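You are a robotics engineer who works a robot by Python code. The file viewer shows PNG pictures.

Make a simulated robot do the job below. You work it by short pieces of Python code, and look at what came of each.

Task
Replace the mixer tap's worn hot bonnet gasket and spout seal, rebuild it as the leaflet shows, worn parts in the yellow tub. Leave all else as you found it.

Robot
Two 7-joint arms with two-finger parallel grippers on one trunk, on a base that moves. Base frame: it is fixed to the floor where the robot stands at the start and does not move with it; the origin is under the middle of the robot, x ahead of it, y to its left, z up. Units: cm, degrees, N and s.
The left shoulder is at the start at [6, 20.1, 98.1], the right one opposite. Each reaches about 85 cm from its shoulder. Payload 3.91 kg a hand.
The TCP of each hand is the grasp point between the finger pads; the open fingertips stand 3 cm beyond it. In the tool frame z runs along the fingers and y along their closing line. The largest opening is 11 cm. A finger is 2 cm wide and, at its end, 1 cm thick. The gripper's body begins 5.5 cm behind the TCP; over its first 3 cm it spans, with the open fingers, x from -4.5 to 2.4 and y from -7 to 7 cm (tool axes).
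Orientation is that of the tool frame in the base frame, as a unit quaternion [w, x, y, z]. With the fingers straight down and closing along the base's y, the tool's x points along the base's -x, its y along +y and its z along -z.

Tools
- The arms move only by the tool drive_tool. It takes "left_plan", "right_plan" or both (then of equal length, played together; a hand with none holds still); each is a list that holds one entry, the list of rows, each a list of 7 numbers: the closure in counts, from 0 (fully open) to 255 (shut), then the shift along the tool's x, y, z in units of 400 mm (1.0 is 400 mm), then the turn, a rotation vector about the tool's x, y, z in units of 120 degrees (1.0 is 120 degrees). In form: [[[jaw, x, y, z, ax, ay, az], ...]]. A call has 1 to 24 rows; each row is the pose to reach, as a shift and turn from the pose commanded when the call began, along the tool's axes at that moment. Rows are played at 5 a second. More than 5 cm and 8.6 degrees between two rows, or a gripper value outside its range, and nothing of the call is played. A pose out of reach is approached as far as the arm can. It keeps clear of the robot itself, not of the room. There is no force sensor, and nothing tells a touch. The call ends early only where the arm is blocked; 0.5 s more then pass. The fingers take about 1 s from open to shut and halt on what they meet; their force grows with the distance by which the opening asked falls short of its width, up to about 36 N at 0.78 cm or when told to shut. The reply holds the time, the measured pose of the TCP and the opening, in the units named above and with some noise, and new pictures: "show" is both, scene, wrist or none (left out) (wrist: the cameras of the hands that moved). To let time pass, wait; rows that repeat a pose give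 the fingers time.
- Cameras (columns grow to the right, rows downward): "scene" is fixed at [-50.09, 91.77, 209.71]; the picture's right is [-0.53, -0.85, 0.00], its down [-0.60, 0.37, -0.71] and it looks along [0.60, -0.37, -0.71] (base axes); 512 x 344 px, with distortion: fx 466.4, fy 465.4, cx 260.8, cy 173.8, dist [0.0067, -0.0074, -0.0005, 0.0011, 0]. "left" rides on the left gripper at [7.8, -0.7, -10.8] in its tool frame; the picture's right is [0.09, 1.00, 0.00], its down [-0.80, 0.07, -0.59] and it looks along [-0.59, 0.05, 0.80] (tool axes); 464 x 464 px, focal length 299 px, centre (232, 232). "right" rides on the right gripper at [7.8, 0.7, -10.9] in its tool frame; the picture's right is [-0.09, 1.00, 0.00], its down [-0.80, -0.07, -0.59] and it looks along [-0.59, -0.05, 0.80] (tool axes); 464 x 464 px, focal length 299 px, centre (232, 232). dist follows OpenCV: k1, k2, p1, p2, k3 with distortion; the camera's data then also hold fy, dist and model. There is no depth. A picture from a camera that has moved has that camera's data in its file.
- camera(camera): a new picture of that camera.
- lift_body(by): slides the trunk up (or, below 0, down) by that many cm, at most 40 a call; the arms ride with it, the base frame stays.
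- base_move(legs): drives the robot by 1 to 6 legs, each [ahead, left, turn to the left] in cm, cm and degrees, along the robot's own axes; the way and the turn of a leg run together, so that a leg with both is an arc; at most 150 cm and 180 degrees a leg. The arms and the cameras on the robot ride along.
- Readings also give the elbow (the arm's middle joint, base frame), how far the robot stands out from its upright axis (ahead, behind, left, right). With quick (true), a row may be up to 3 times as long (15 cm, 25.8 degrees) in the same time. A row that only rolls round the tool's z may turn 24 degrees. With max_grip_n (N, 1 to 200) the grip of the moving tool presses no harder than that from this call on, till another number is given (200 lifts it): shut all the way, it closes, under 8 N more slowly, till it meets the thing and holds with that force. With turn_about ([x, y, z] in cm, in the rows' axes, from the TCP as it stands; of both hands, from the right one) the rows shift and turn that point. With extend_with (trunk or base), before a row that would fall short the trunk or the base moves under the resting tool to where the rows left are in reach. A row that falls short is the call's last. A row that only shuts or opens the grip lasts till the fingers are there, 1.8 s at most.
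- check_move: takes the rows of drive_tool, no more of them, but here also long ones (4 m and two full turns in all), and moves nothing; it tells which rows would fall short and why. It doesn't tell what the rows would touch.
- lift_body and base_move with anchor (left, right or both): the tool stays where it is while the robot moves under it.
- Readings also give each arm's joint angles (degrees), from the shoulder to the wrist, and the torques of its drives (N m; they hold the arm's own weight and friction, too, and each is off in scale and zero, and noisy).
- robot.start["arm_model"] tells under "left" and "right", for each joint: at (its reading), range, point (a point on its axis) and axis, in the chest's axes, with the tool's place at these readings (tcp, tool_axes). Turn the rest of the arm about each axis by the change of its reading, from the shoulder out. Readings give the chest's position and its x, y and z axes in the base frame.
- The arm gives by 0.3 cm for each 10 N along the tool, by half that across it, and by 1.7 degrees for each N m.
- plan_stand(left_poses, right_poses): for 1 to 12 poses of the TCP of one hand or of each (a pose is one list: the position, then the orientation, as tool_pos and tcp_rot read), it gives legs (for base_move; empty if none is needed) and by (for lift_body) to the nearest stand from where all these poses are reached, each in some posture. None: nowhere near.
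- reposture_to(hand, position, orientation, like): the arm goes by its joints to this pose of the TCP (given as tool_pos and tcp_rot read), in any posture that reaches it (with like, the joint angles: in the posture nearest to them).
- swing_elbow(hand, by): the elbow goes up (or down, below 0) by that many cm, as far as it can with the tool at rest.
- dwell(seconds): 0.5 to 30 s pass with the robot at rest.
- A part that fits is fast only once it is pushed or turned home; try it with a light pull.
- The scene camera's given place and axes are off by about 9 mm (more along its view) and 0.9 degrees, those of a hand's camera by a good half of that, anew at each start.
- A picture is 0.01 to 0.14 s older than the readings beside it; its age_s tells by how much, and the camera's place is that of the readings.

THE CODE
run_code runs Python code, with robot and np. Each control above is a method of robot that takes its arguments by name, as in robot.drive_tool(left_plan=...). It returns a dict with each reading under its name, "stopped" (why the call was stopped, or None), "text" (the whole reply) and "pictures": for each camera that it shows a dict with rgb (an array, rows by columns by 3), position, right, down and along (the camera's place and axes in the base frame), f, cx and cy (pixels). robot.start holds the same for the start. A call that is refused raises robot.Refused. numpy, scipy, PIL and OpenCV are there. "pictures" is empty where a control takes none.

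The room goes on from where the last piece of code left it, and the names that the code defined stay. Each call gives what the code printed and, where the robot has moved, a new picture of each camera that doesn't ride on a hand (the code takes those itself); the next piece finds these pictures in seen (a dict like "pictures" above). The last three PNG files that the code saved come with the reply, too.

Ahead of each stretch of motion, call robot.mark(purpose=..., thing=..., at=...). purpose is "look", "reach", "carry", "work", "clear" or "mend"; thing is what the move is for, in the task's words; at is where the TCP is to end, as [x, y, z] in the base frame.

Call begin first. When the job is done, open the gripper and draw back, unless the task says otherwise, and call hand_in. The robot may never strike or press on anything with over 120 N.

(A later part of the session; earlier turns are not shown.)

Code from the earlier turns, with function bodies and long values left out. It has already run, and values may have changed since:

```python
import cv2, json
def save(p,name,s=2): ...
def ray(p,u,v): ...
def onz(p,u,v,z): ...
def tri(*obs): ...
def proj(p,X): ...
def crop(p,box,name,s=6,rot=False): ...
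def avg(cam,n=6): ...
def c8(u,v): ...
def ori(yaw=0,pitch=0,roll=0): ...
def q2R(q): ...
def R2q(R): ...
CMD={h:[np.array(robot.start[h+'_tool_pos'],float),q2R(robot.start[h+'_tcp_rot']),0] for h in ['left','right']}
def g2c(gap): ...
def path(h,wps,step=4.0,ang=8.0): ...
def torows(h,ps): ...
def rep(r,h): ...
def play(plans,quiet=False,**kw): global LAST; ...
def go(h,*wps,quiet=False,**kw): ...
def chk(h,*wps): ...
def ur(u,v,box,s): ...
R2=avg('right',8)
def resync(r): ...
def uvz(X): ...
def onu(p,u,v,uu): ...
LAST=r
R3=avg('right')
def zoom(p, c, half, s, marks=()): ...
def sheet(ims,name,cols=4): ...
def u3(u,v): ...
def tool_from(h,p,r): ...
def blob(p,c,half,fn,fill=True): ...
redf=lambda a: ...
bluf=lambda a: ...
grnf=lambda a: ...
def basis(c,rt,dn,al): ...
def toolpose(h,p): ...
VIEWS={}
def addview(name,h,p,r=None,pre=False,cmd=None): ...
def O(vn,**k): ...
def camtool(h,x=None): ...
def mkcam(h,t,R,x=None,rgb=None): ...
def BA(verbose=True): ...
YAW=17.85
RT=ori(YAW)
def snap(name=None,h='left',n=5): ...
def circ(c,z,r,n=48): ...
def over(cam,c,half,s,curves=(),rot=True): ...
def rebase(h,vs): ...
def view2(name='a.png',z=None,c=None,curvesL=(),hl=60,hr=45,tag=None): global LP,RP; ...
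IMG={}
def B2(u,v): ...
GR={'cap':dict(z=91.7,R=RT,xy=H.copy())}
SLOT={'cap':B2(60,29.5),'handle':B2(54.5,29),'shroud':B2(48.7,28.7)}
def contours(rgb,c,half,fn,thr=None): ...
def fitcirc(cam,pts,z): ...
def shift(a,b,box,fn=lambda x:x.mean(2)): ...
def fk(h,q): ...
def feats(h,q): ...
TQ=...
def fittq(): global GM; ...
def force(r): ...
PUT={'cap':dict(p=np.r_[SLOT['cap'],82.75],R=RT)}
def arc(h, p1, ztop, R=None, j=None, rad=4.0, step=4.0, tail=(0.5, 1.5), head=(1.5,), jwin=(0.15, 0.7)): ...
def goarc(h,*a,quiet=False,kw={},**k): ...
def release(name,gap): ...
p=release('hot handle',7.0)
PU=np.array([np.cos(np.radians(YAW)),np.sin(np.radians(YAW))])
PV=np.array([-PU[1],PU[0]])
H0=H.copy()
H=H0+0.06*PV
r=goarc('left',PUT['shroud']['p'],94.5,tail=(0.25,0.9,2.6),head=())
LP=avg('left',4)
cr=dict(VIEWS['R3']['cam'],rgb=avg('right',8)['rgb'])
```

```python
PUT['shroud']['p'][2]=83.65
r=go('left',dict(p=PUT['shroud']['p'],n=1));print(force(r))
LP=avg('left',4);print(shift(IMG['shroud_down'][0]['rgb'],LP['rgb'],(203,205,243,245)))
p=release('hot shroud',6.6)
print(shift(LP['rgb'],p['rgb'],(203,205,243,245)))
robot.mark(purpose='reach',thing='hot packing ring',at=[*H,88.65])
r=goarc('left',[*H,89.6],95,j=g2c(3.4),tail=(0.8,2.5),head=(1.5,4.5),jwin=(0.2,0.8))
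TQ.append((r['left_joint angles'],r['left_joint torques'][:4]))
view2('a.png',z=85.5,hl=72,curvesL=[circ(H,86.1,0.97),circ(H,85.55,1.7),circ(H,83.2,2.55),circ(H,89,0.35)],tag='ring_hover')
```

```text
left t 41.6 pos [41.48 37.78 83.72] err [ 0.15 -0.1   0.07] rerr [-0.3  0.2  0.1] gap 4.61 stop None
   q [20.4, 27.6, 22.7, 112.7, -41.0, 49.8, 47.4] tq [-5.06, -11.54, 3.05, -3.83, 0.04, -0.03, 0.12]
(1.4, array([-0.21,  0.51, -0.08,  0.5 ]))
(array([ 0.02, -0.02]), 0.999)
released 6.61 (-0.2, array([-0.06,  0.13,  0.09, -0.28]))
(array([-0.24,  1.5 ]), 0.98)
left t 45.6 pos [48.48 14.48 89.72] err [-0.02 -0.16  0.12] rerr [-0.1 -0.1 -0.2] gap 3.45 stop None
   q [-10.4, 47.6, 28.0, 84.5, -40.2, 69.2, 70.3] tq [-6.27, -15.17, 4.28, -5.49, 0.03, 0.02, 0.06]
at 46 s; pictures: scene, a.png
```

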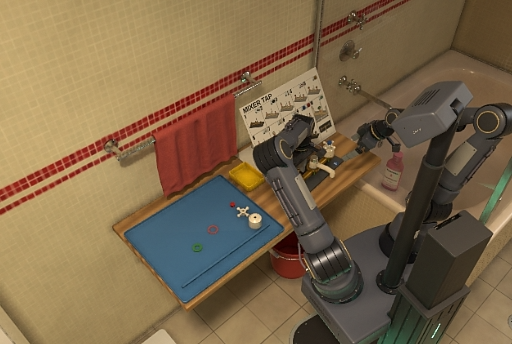

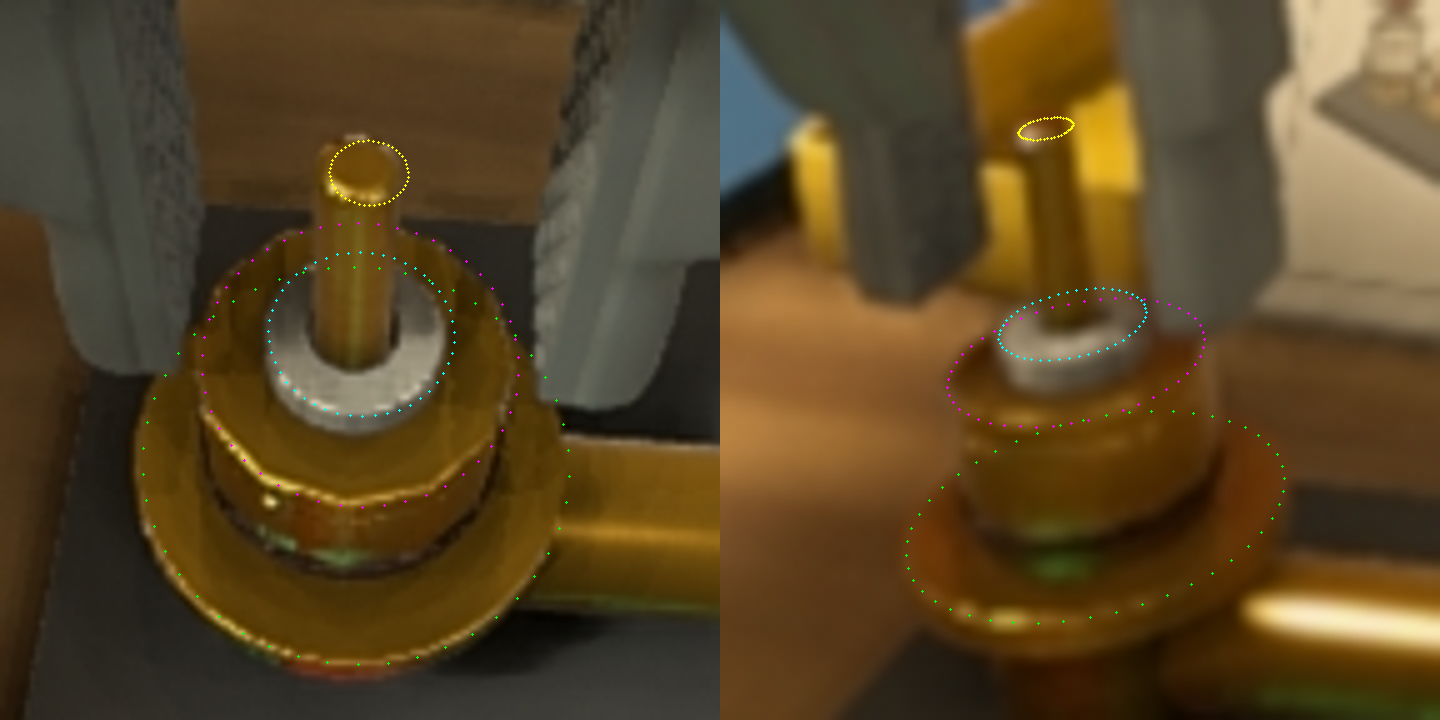

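```python
H=H0+0.11*PV
GR['ring']=dict(z=88.58,R=RT,xy=H.copy())
r=go('left',dict(p=[*H,88.58],j=g2c(3.0),n=2));print(force(r))
view2('a.png',z=85.5,hl=72,tag='ring_open')
robot.mark(purpose='work',thing='hot packing ring',at=[*H,93.3])
r=go('left',dict(j=255,n=1));print(force(r))
view2('b.png',z=85.5,hl=72,tag='ring_grip')
```

```text
left t 46.5 pos [48.52 14.53 88.53] err [ 0.04 -0.16 -0.05] rerr [-0.1 -0.1 -0.2] gap 3.06 stop None
   q [-10.3, 48.4, 27.4, 85.0, -40.7, 68.0, 70.6] tq [-6.18, -15.88, 4.18, -5.14, 0.05, 0.04, 0.07]
(-0.7, array([ 0.05, -0.51,  0.11,  0.13]))
left t 48.3 pos [48.54 14.55 88.51] err [ 0.06 -0.14 -0.07] rerr [ 0.   0.  -0.2] gap 1.8 stop None
   q [-10.3, 48.5, 27.4, 84.8, -40.6, 68.2, 70.4] tq [-5.99, -14.39, 3.59, -4.88, 0.01, 0.02, 0.09]
(2.2, array([ 0.25,  1.  , -0.48,  0.39]))
at 48 s; pictures: scene, a.png, b.png
```

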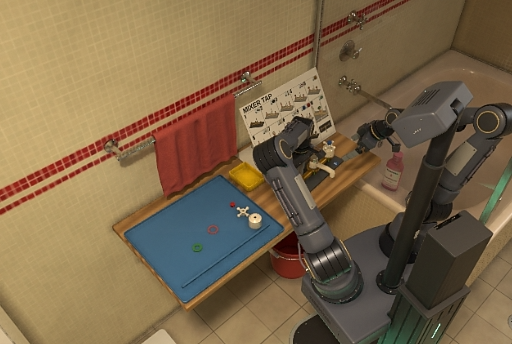

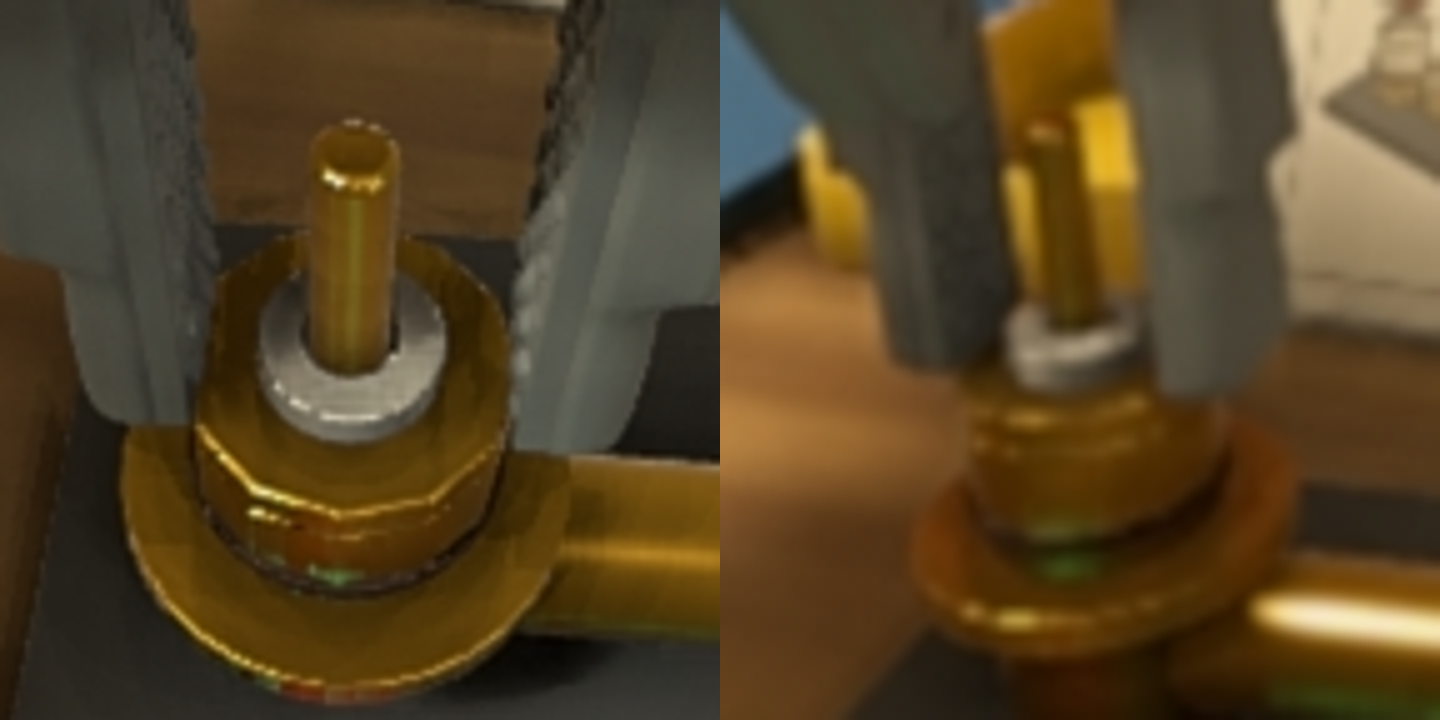

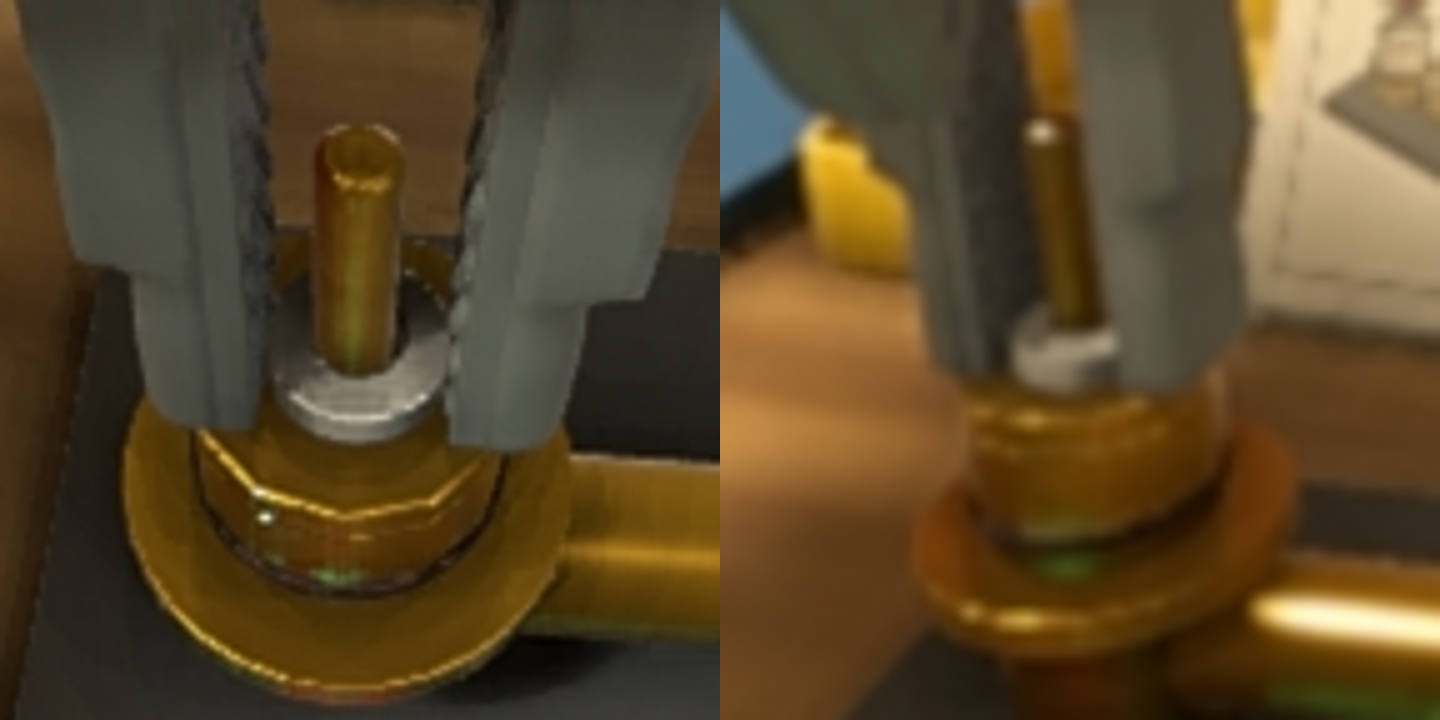

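```python
r=go('left',dict(p=[*H,89.6],n=3),dict(p=[*H,93.2],n=4));print(force(r))
view2('a.png',z=87.5,hl=72,tag='ring_up',curvesL=[circ(H,85.55,1.7),circ(H,89,0.35)])
```

```text
left t 50.5 pos [48.6  14.73 93.17] err [ 0.12  0.04 -0.03] rerr [ 0.   0.  -0.2] gap 1.8 stop None
   q [-11.6, 45.0, 28.5, 81.5, -37.7, 74.2, 68.4] tq [-6.09, -14.81, 4.0, -5.53, 0.03, 0.01, 0.12]
(0.5, array([0.03, 0.27, 0.07, 0.14]))
at 51 s; pictures: scene, a.png
```

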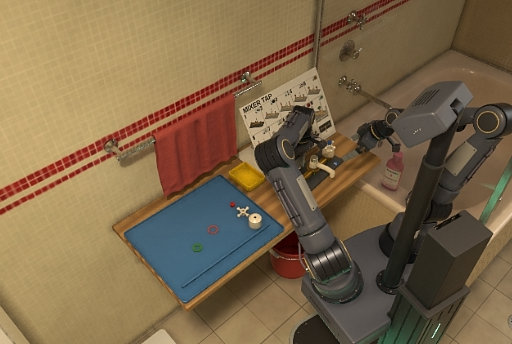

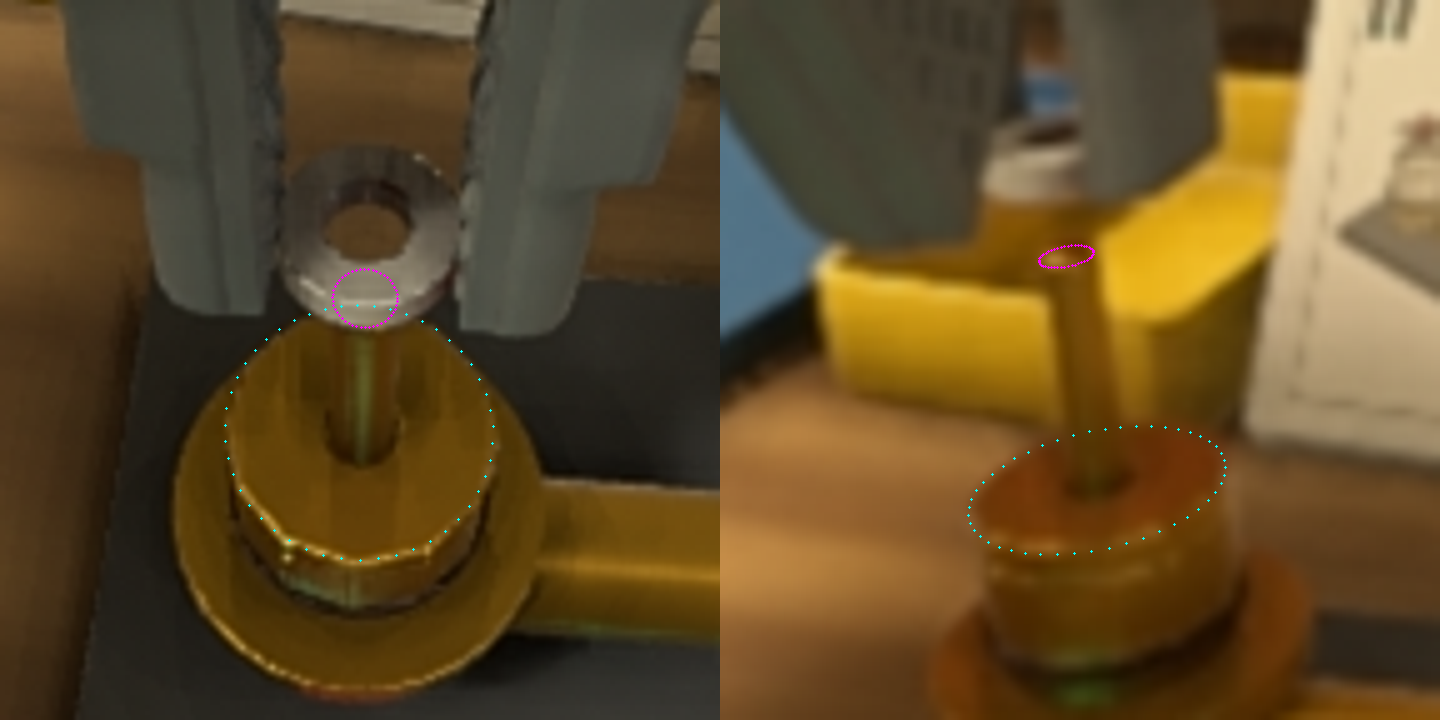

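```python
TQ.append((r['left_joint angles'],r['left_joint torques'][:4]));fittq()
SLOT['ring']=B2(58.5,35.5);SLOT['bonnet']=B2(50.5,36.8)
PUT['ring']=dict(p=np.r_[SLOT['ring'],82.62],R=RT)
robot.mark(purpose='carry',thing='hot packing ring',at=list(PUT['ring']['p']))
r=goarc('left',PUT['ring']['p'],94,tail=(0.25,0.9,2.6),head=());print(force(r))
LP=avg('left',4);IMG['ring_down']=(LP,None,list(CMD['left']),dict(LAST))
crop(LP,(0,0,464,320),'a.png',3,rot=True)
```

```text
left t 54.1 pos [50.32 46.28 82.52] err [-0.02 -0.03 -0.1 ] rerr [-0.   0.1 -0.1] gap 1.8 stop None
   q [27.5, 38.4, 22.7, 89.6, -40.7, 57.9, 31.2] tq [-6.06, -16.03, 3.83, -5.15, 0.06, 0.13, 0.11]
(-1.0, array([-0.17, -0.4 ,  0.07, -0.33]))
at 54 s; pictures: scene, a.png
```

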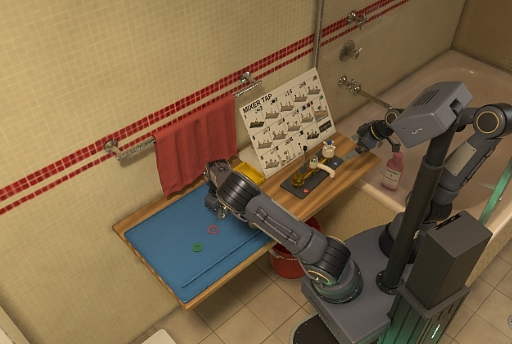

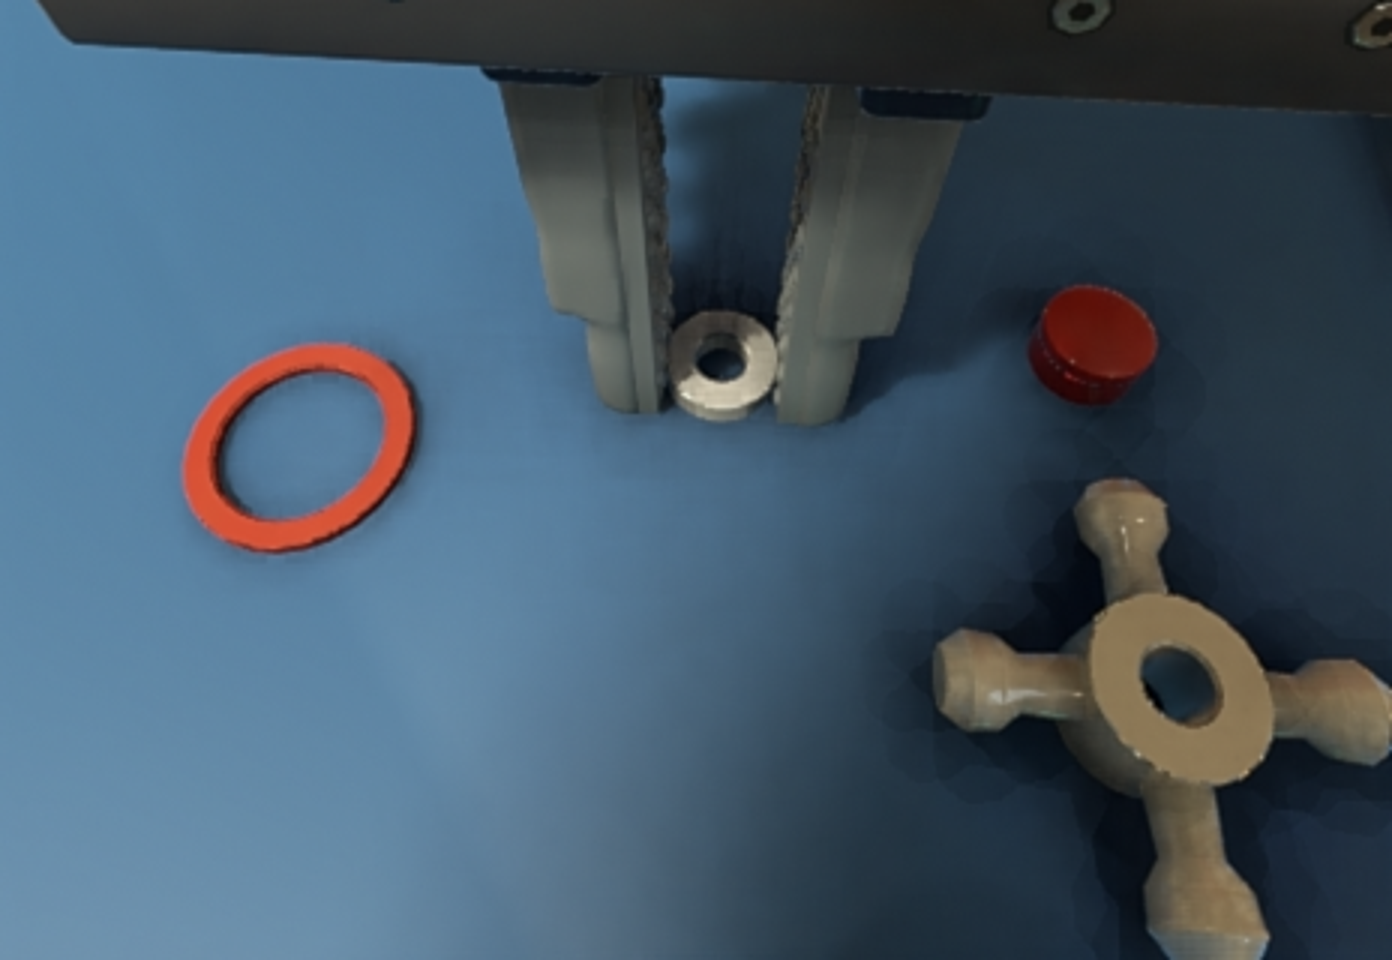

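```python
PUT['ring']['p'][2]=82.5
r=go('left',dict(p=PUT['ring']['p'],n=1));print(force(r))
L5=snap('L5')
p=release('hot packing ring',3.0)
print(shift(L5['rgb'],p['rgb'],(208,182,240,215)))
GR['bonnet']=dict(z=87.3,R=RT,xy=H.copy())
robot.mark(purpose='reach',thing='hot bonnet',at=[*H,87.3])
r=goarc('left',[*H,87.3],95,j=g2c(5.0),tail=(0.6,2,4.2),head=(1.5,4.5),jwin=(0.2,0.8))
TQ.append((r['left_joint angles'],r['left_joint torques'][:4]))
view2('a.png',z=85,hl=72,curvesL=[circ(H,85.55,1.7),circ(H,83.2,2.55),circ(H,89,0.35)],tag='bonnet_open')
crop(p,(143,120,303,260),'b.png',5,rot=True)
```

```text
left t 54.5 pos [50.44 46.17 82.46] err [ 0.1  -0.14 -0.04] rerr [-0.   0.1 -0.1] gap 1.8 stop None
   q [27.4, 38.5, 22.6, 89.6, -40.8, 57.9, 31.4] tq [-6.23, -15.44, 3.51, -4.74, -0.06, -0.02, 0.12]
(0.3, array([-0.33,  0.2 , -0.25,  0.07]))
released 3.0 (0.1, array([ 0.01,  0.19,  0.02, -0.19]))
(array([1.7 , 0.33]), 0.855)
left t 58.9 pos [48.59 14.53 87.11] err [ 0.11 -0.16 -0.19] rerr [-0.1  0.1  0.1] gap 4.97 stop None
   q [-9.9, 49.6, 27.0, 85.4, -41.4, 66.5, 71.2] tq [-6.16, -15.96, 4.19, -5.04, 0.06, 0.06, 0.07]
at 59 s; pictures: scene, a.png, b.png
```

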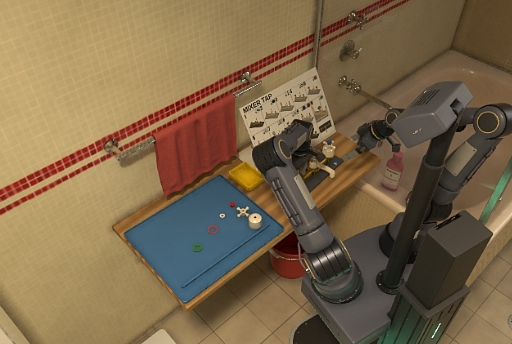

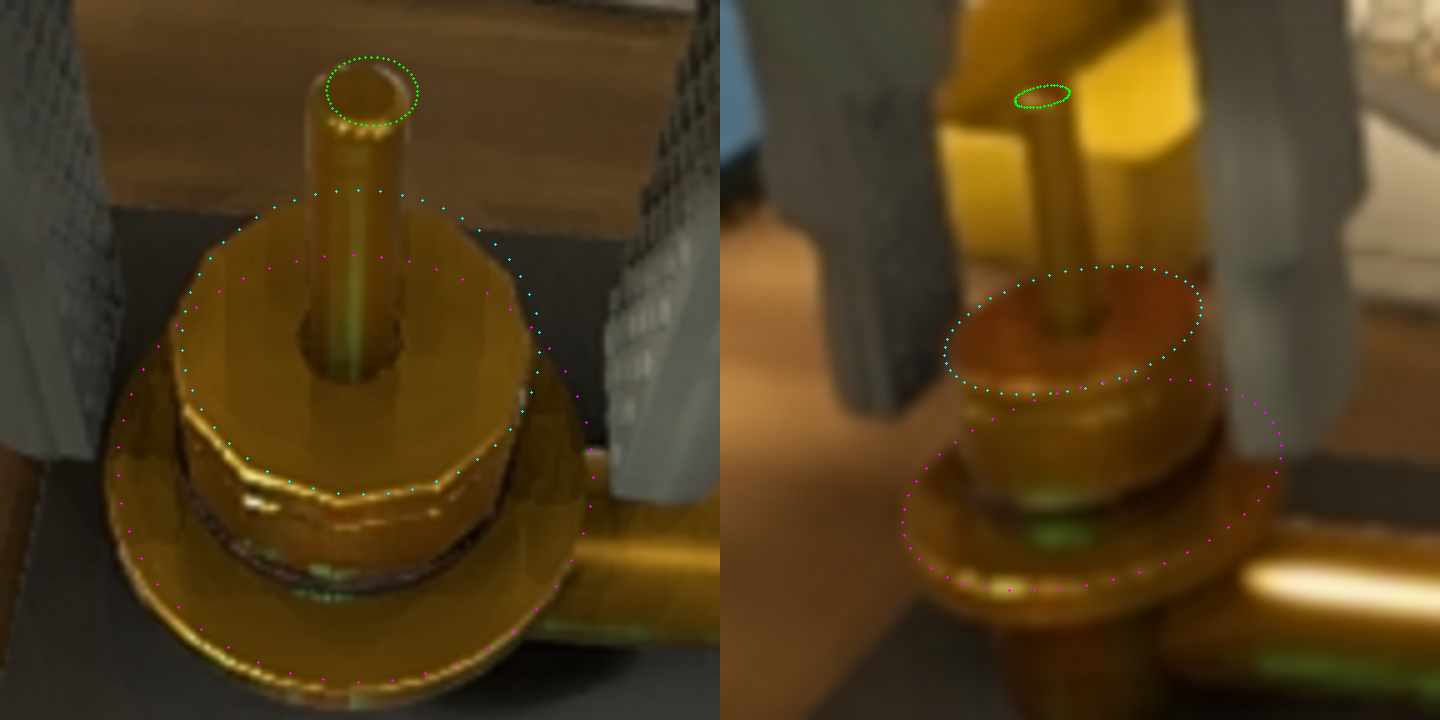

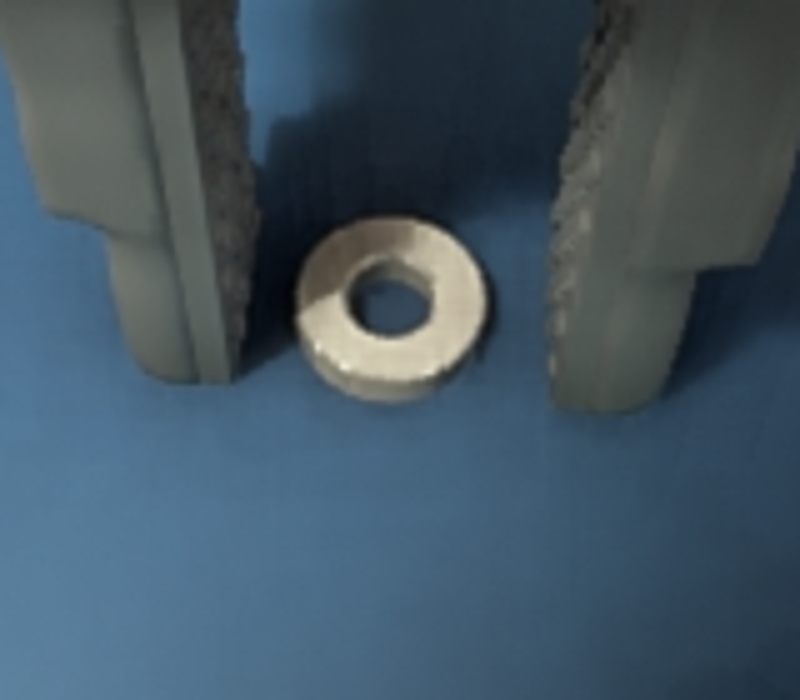

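```python
robot.mark(purpose='work',thing='hot bonnet',at=[*H,94.2])
GR['bonnet']['xy']=H+0.05*PV
r=go('left',dict(p=[*GR['bonnet']['xy'],87.3],j=255,n=1));print(force(r))
view2('a.png',z=85,hl=72,tag='bonnet_grip')
r=go('left',dict(p=[*H,88.6],n=4));print(force(r))
view2('b.png',z=85.5,hl=72,tag='bonnet_mid',curvesL=[circ(H,89,0.35)])
```

```text
left t 60.8 pos [48.63 14.61 87.33] err [ 0.16 -0.13  0.03] rerr [-0.2 -0.1 -0. ] gap 3.49 stop None
   q [-9.9, 49.3, 27.0, 85.7, -41.5, 66.4, 71.2] tq [-7.69, -15.18, 5.16, -5.03, 0.41, -0.06, 0.13]
(-1.0, array([-1.43,  0.23,  1.04,  0.13]))
left t 62.1 pos [48.57 14.5  88.35] err [ 0.09 -0.19 -0.25] rerr [0.1 0.  0.2] gap 3.49 stop None
   q [-10.3, 48.5, 27.2, 85.2, -40.8, 67.7, 70.9] tq [-9.33, -21.34, 8.08, -8.62, 0.26, -0.52, 0.09]
(-15.7, array([-3.1 , -6.01,  3.99, -3.37]))
at 62 s; pictures: scene, a.png, b.png
```

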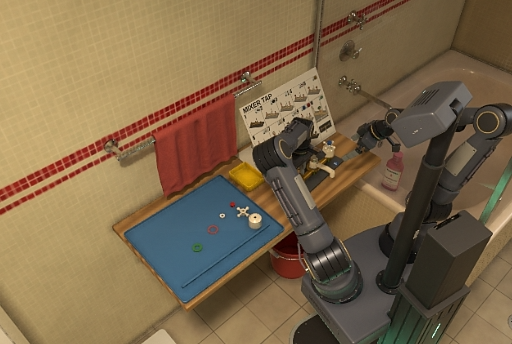

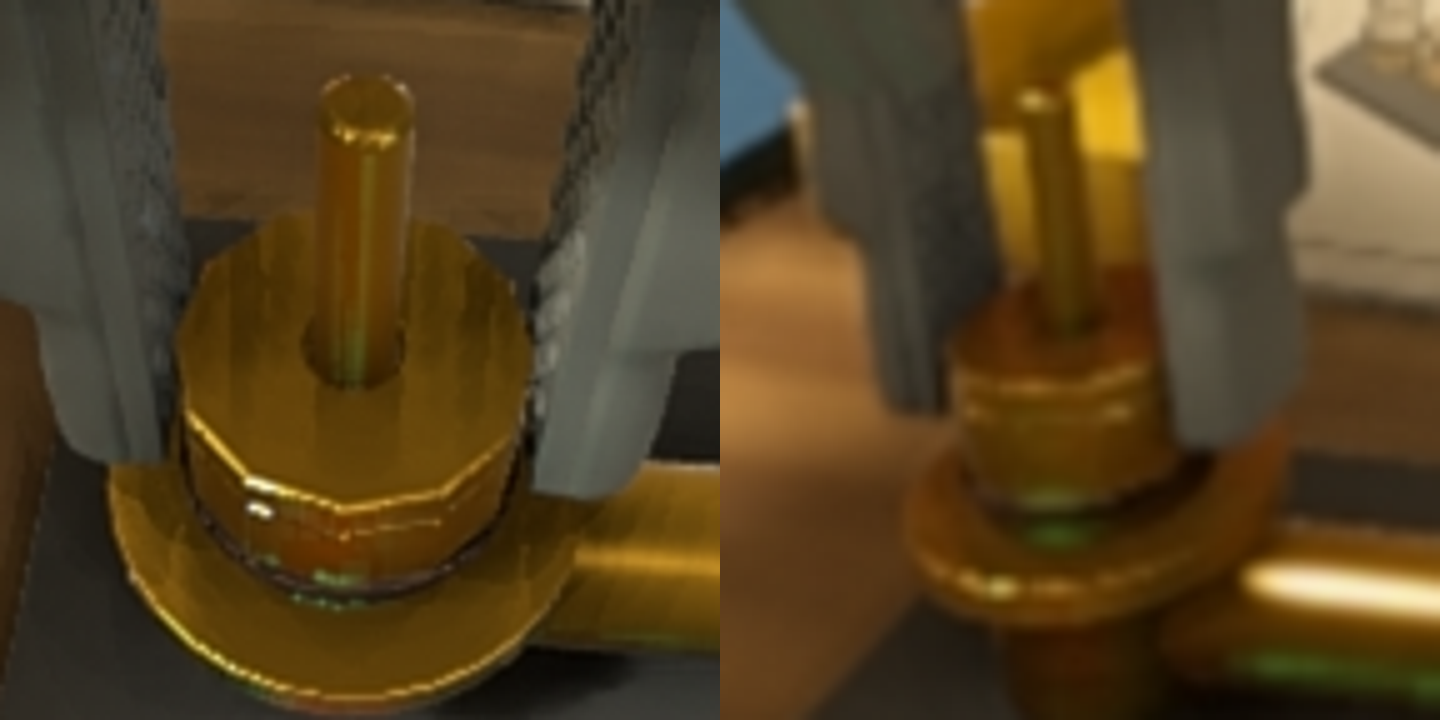

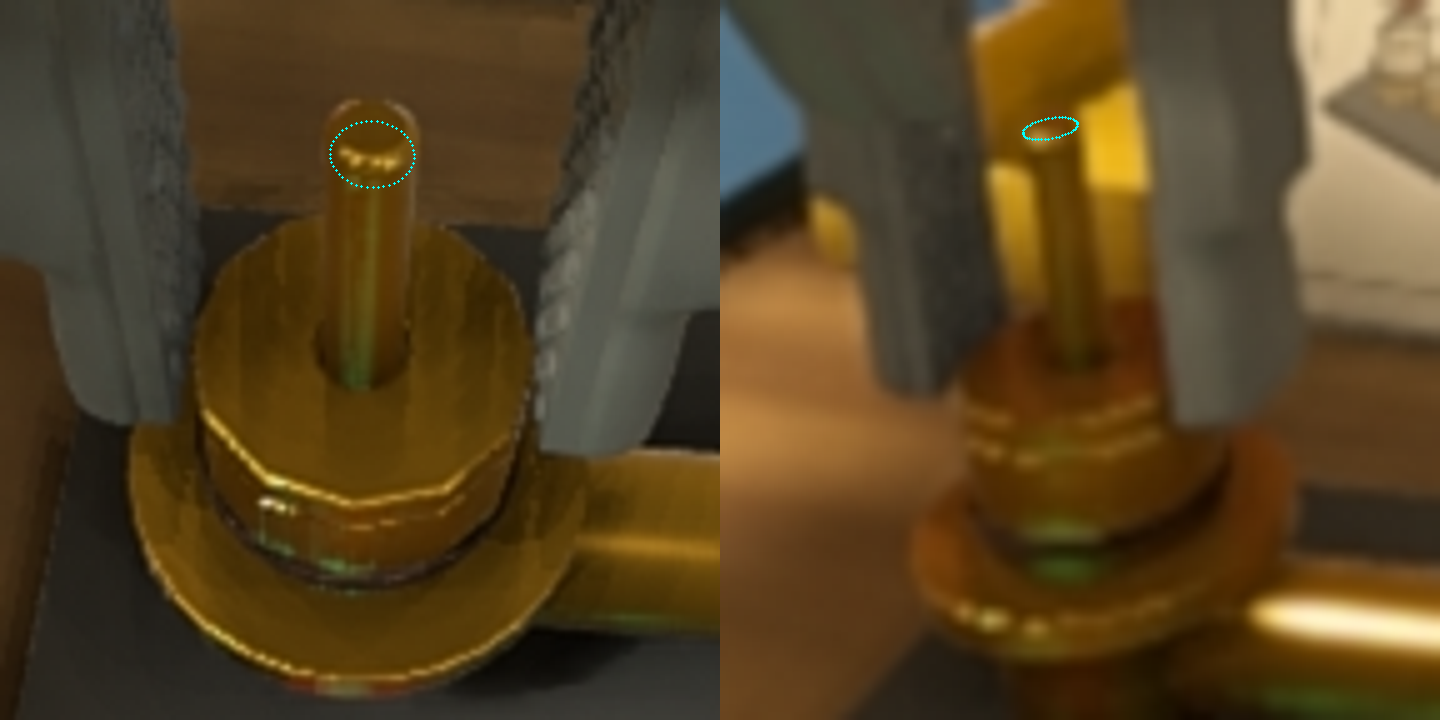

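```python
def sharp(rgb,k=1.5,s=1.2):
    a=rgb.astype(np.float32); return np.clip(a+k*(a-cv2.GaussianBlur(a,(0,0),s)),0,255).astype(np.uint8)
crop(dict(rgb=sharp(R2['rgb'])),(135,175,235,270),'a.png',12,rot=True)
crop(dict(rgb=sharp(R3['rgb'])),(185,140,305,225),'b.png',11,rot=True)
crop(IMG['shroud_up'][0],(0,150,464,320),'c.png',3,rot=True)
```

```text
at 62 s; pictures: a.png, b.png, c.png
```

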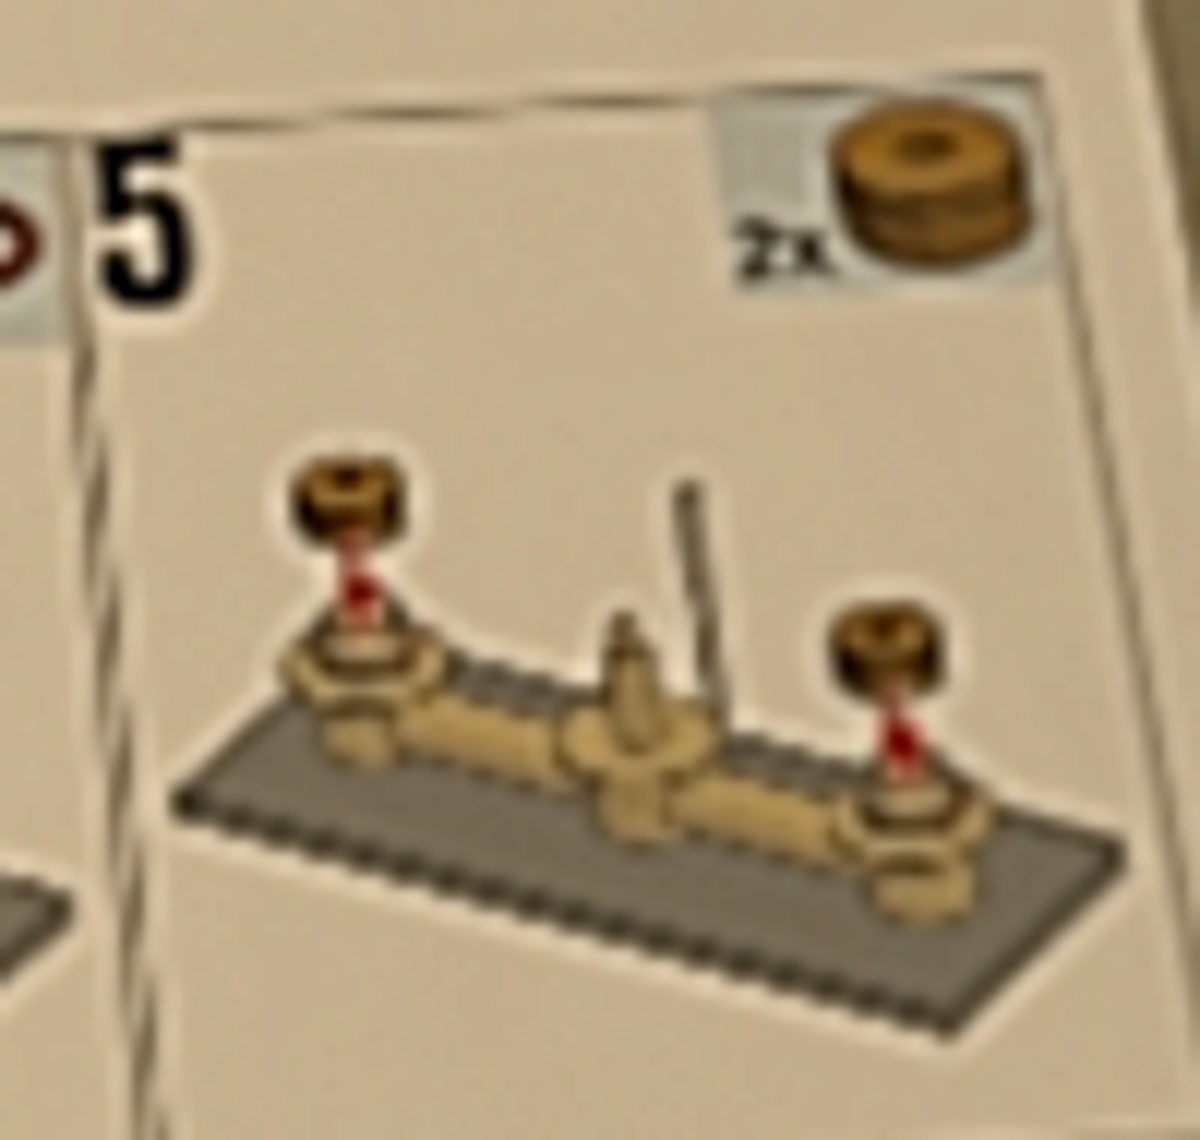

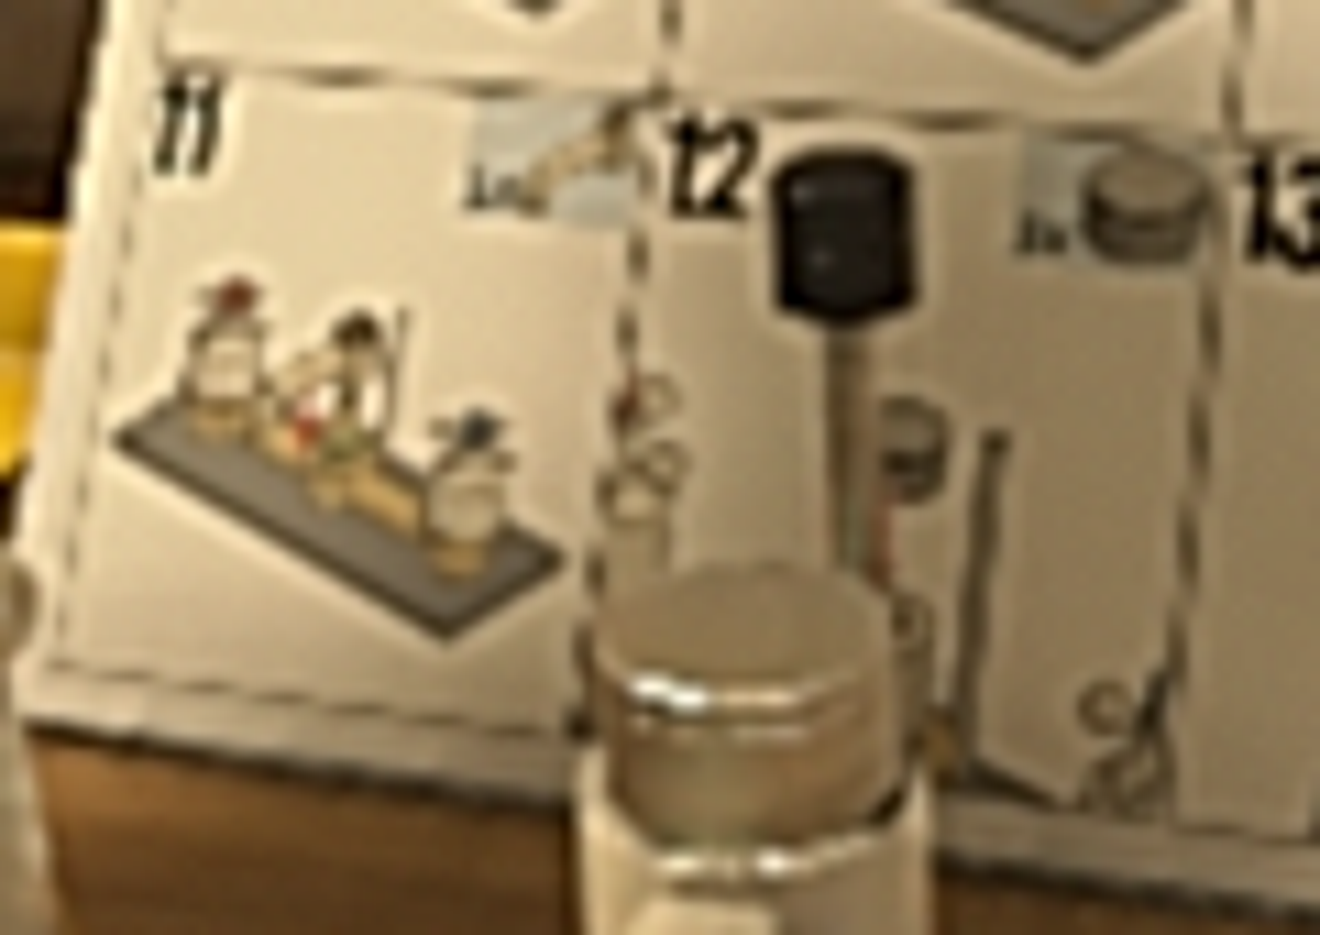

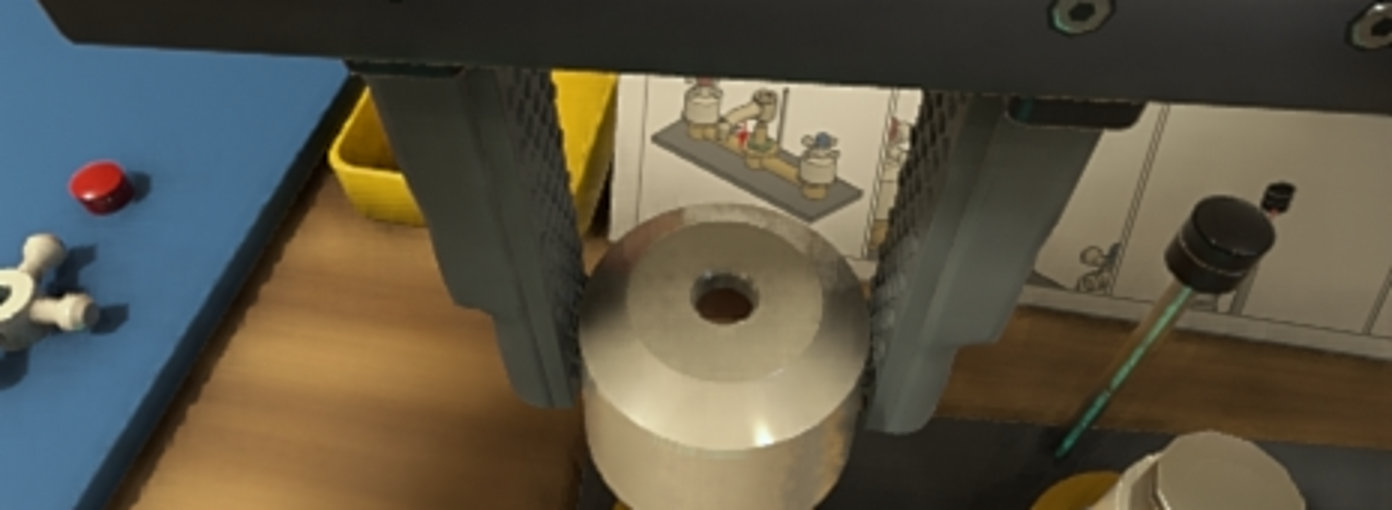

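```python
def jac(h,r):
    Ps,Ax,tcp,R=fk(h,r[h+'_joint angles']); return Ps,Ax,tcp,R
def wrench(r):
    q=r['left_joint angles'];tq=np.array(r['left_joint torques']);x=GM
    e,w,t=feats('left',q); g=(x[0]*e+x[1]*w+x[2]*t)
    d=tq-np.r_[g[:4]*x[3:7]+x[7:11],g[4:]+np.array([0.03,0.02,0.09])]
    Ps,Ax,tcp,R=fk('left',q); tip=tcp+np.array([0,0,-2.5])
    J=np.array([np.cross(Ax[i],tip-Ps[i])/100 for i in range(6)]); W=1/np.array([.25,.4,.2,.25,.06,.07])
    F=np.linalg.lstsq(J*W[:,None],-d[:6]*W,rcond=None)[0]
    return 'F(u,v,z) on hand',np.array([F[:2]@PU,F[:2]@PV,F[2]]).round(1),'t7',round(d[6],2)
print(wrench(IMG['bonnet_grip'][3]),wrench(IMG['bonnet_mid'][3]),wrench(IMG['bonnet_open'][3]))
Y0=YAW-75
chk('left',dict(p=[*H,87.0],R=ori(Y0)),dict(R=ori(Y0+80)),dict(R=ori(Y0+160)))
robot.mark(purpose='mend',thing='hot bonnet',at=[*H,87.0])
r=go('left',dict(j=g2c(5.2),n=1,jnow=True),dict(R=ori(Y0),ang=20),dict(p=[*H,87.0],n=2));print(wrench(r))
view2('a.png',z=85,hl=72,curvesL=[circ(H,85.55,1.7),circ(H,83.2,2.55),circ(H,89,0.35)],tag='bonnet_open2')
```

```text
('F(u,v,z) on hand', array([ 1.8,  1.1, -1.4]), 't7', np.float64(0.04)) ('F(u,v,z) on hand', array([  0.5,   2.7, -14.9]), 't7', np.float64(-0.0)) ('F(u,v,z) on hand', array([ 0.2, -0.2, -0.5]), 't7', np.float64(-0.02))
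every row is in reach
left t 64.4 pos [48.62 14.57 86.97] err [ 0.14 -0.12 -0.03] rerr [-0.1  0.1  0.2] gap 5.25 stop None
   q [-1.8, 54.0, 40.8, 85.6, -52.0, 72.3, 2.4] tq [-6.83, -15.91, 4.91, -4.55, 0.01, 0.06, 0.11]
('F(u,v,z) on hand', array([-0.1, -0.2, -0.4]), 't7', np.float64(0.02))
at 64 s; pictures: scene, a.png
```

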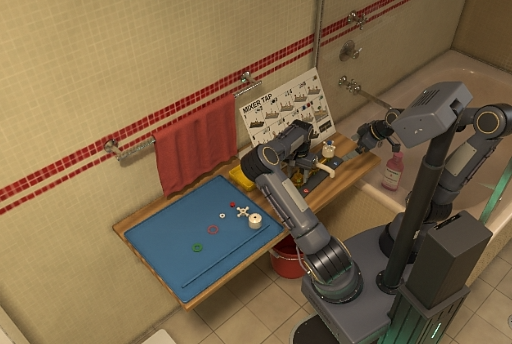

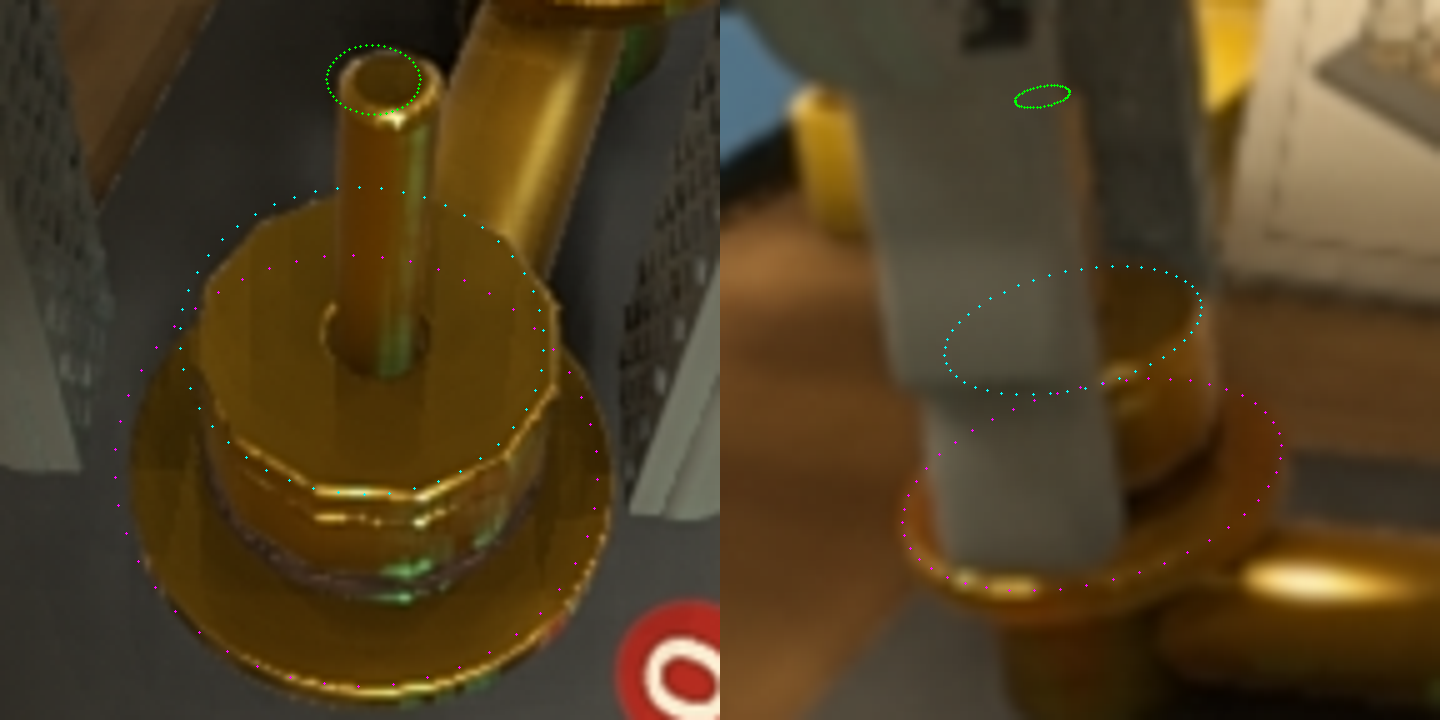

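```python
H2=H-0.15*PU+0.04*PV
robot.mark(purpose='work',thing='hot bonnet',at=[*H2,87.0])
r=go('left',dict(p=[*H2,87.0],j=255,n=1),max_grip_n=200);print(wrench(r))
view2('a.png',z=85,hl=72,c=H2,tag='bonnet_grip2')
r=go('left',dict(R=ori(Y0+30),n=4));print(wrench(r))
view2('b.png',z=85,hl=72,c=H2,tag='bonnet_t30')
```

```text
left t 65.8 pos [48.47 14.53 86.98] err [ 0.14 -0.15 -0.02] rerr [-0.3  0.   0.2] gap 3.35 stop None
   q [-1.6, 53.6, 40.9, 86.3, -51.9, 71.9, 2.7] tq [-6.77, -16.24, 4.84, -4.39, -0.19, 0.15, 0.21]
('F(u,v,z) on hand', array([-0.6, -0.7, -0.9]), 't7', np.float64(0.12))
left t 67.0 pos [48.45 14.51 86.99] err [ 0.12 -0.17 -0.01] rerr [-0.2 -0.2 -0.3] gap 3.35 stop None
   q [-5.2, 51.4, 34.7, 86.3, -47.4, 68.9, 29.8] tq [-6.27, -16.36, 4.45, -4.79, -0.12, -0.1, 0.15]
('F(u,v,z) on hand', array([-0.8,  0.1, -0.2]), 't7', np.float64(0.06))
at 67 s; pictures: scene, a.png, b.png
```

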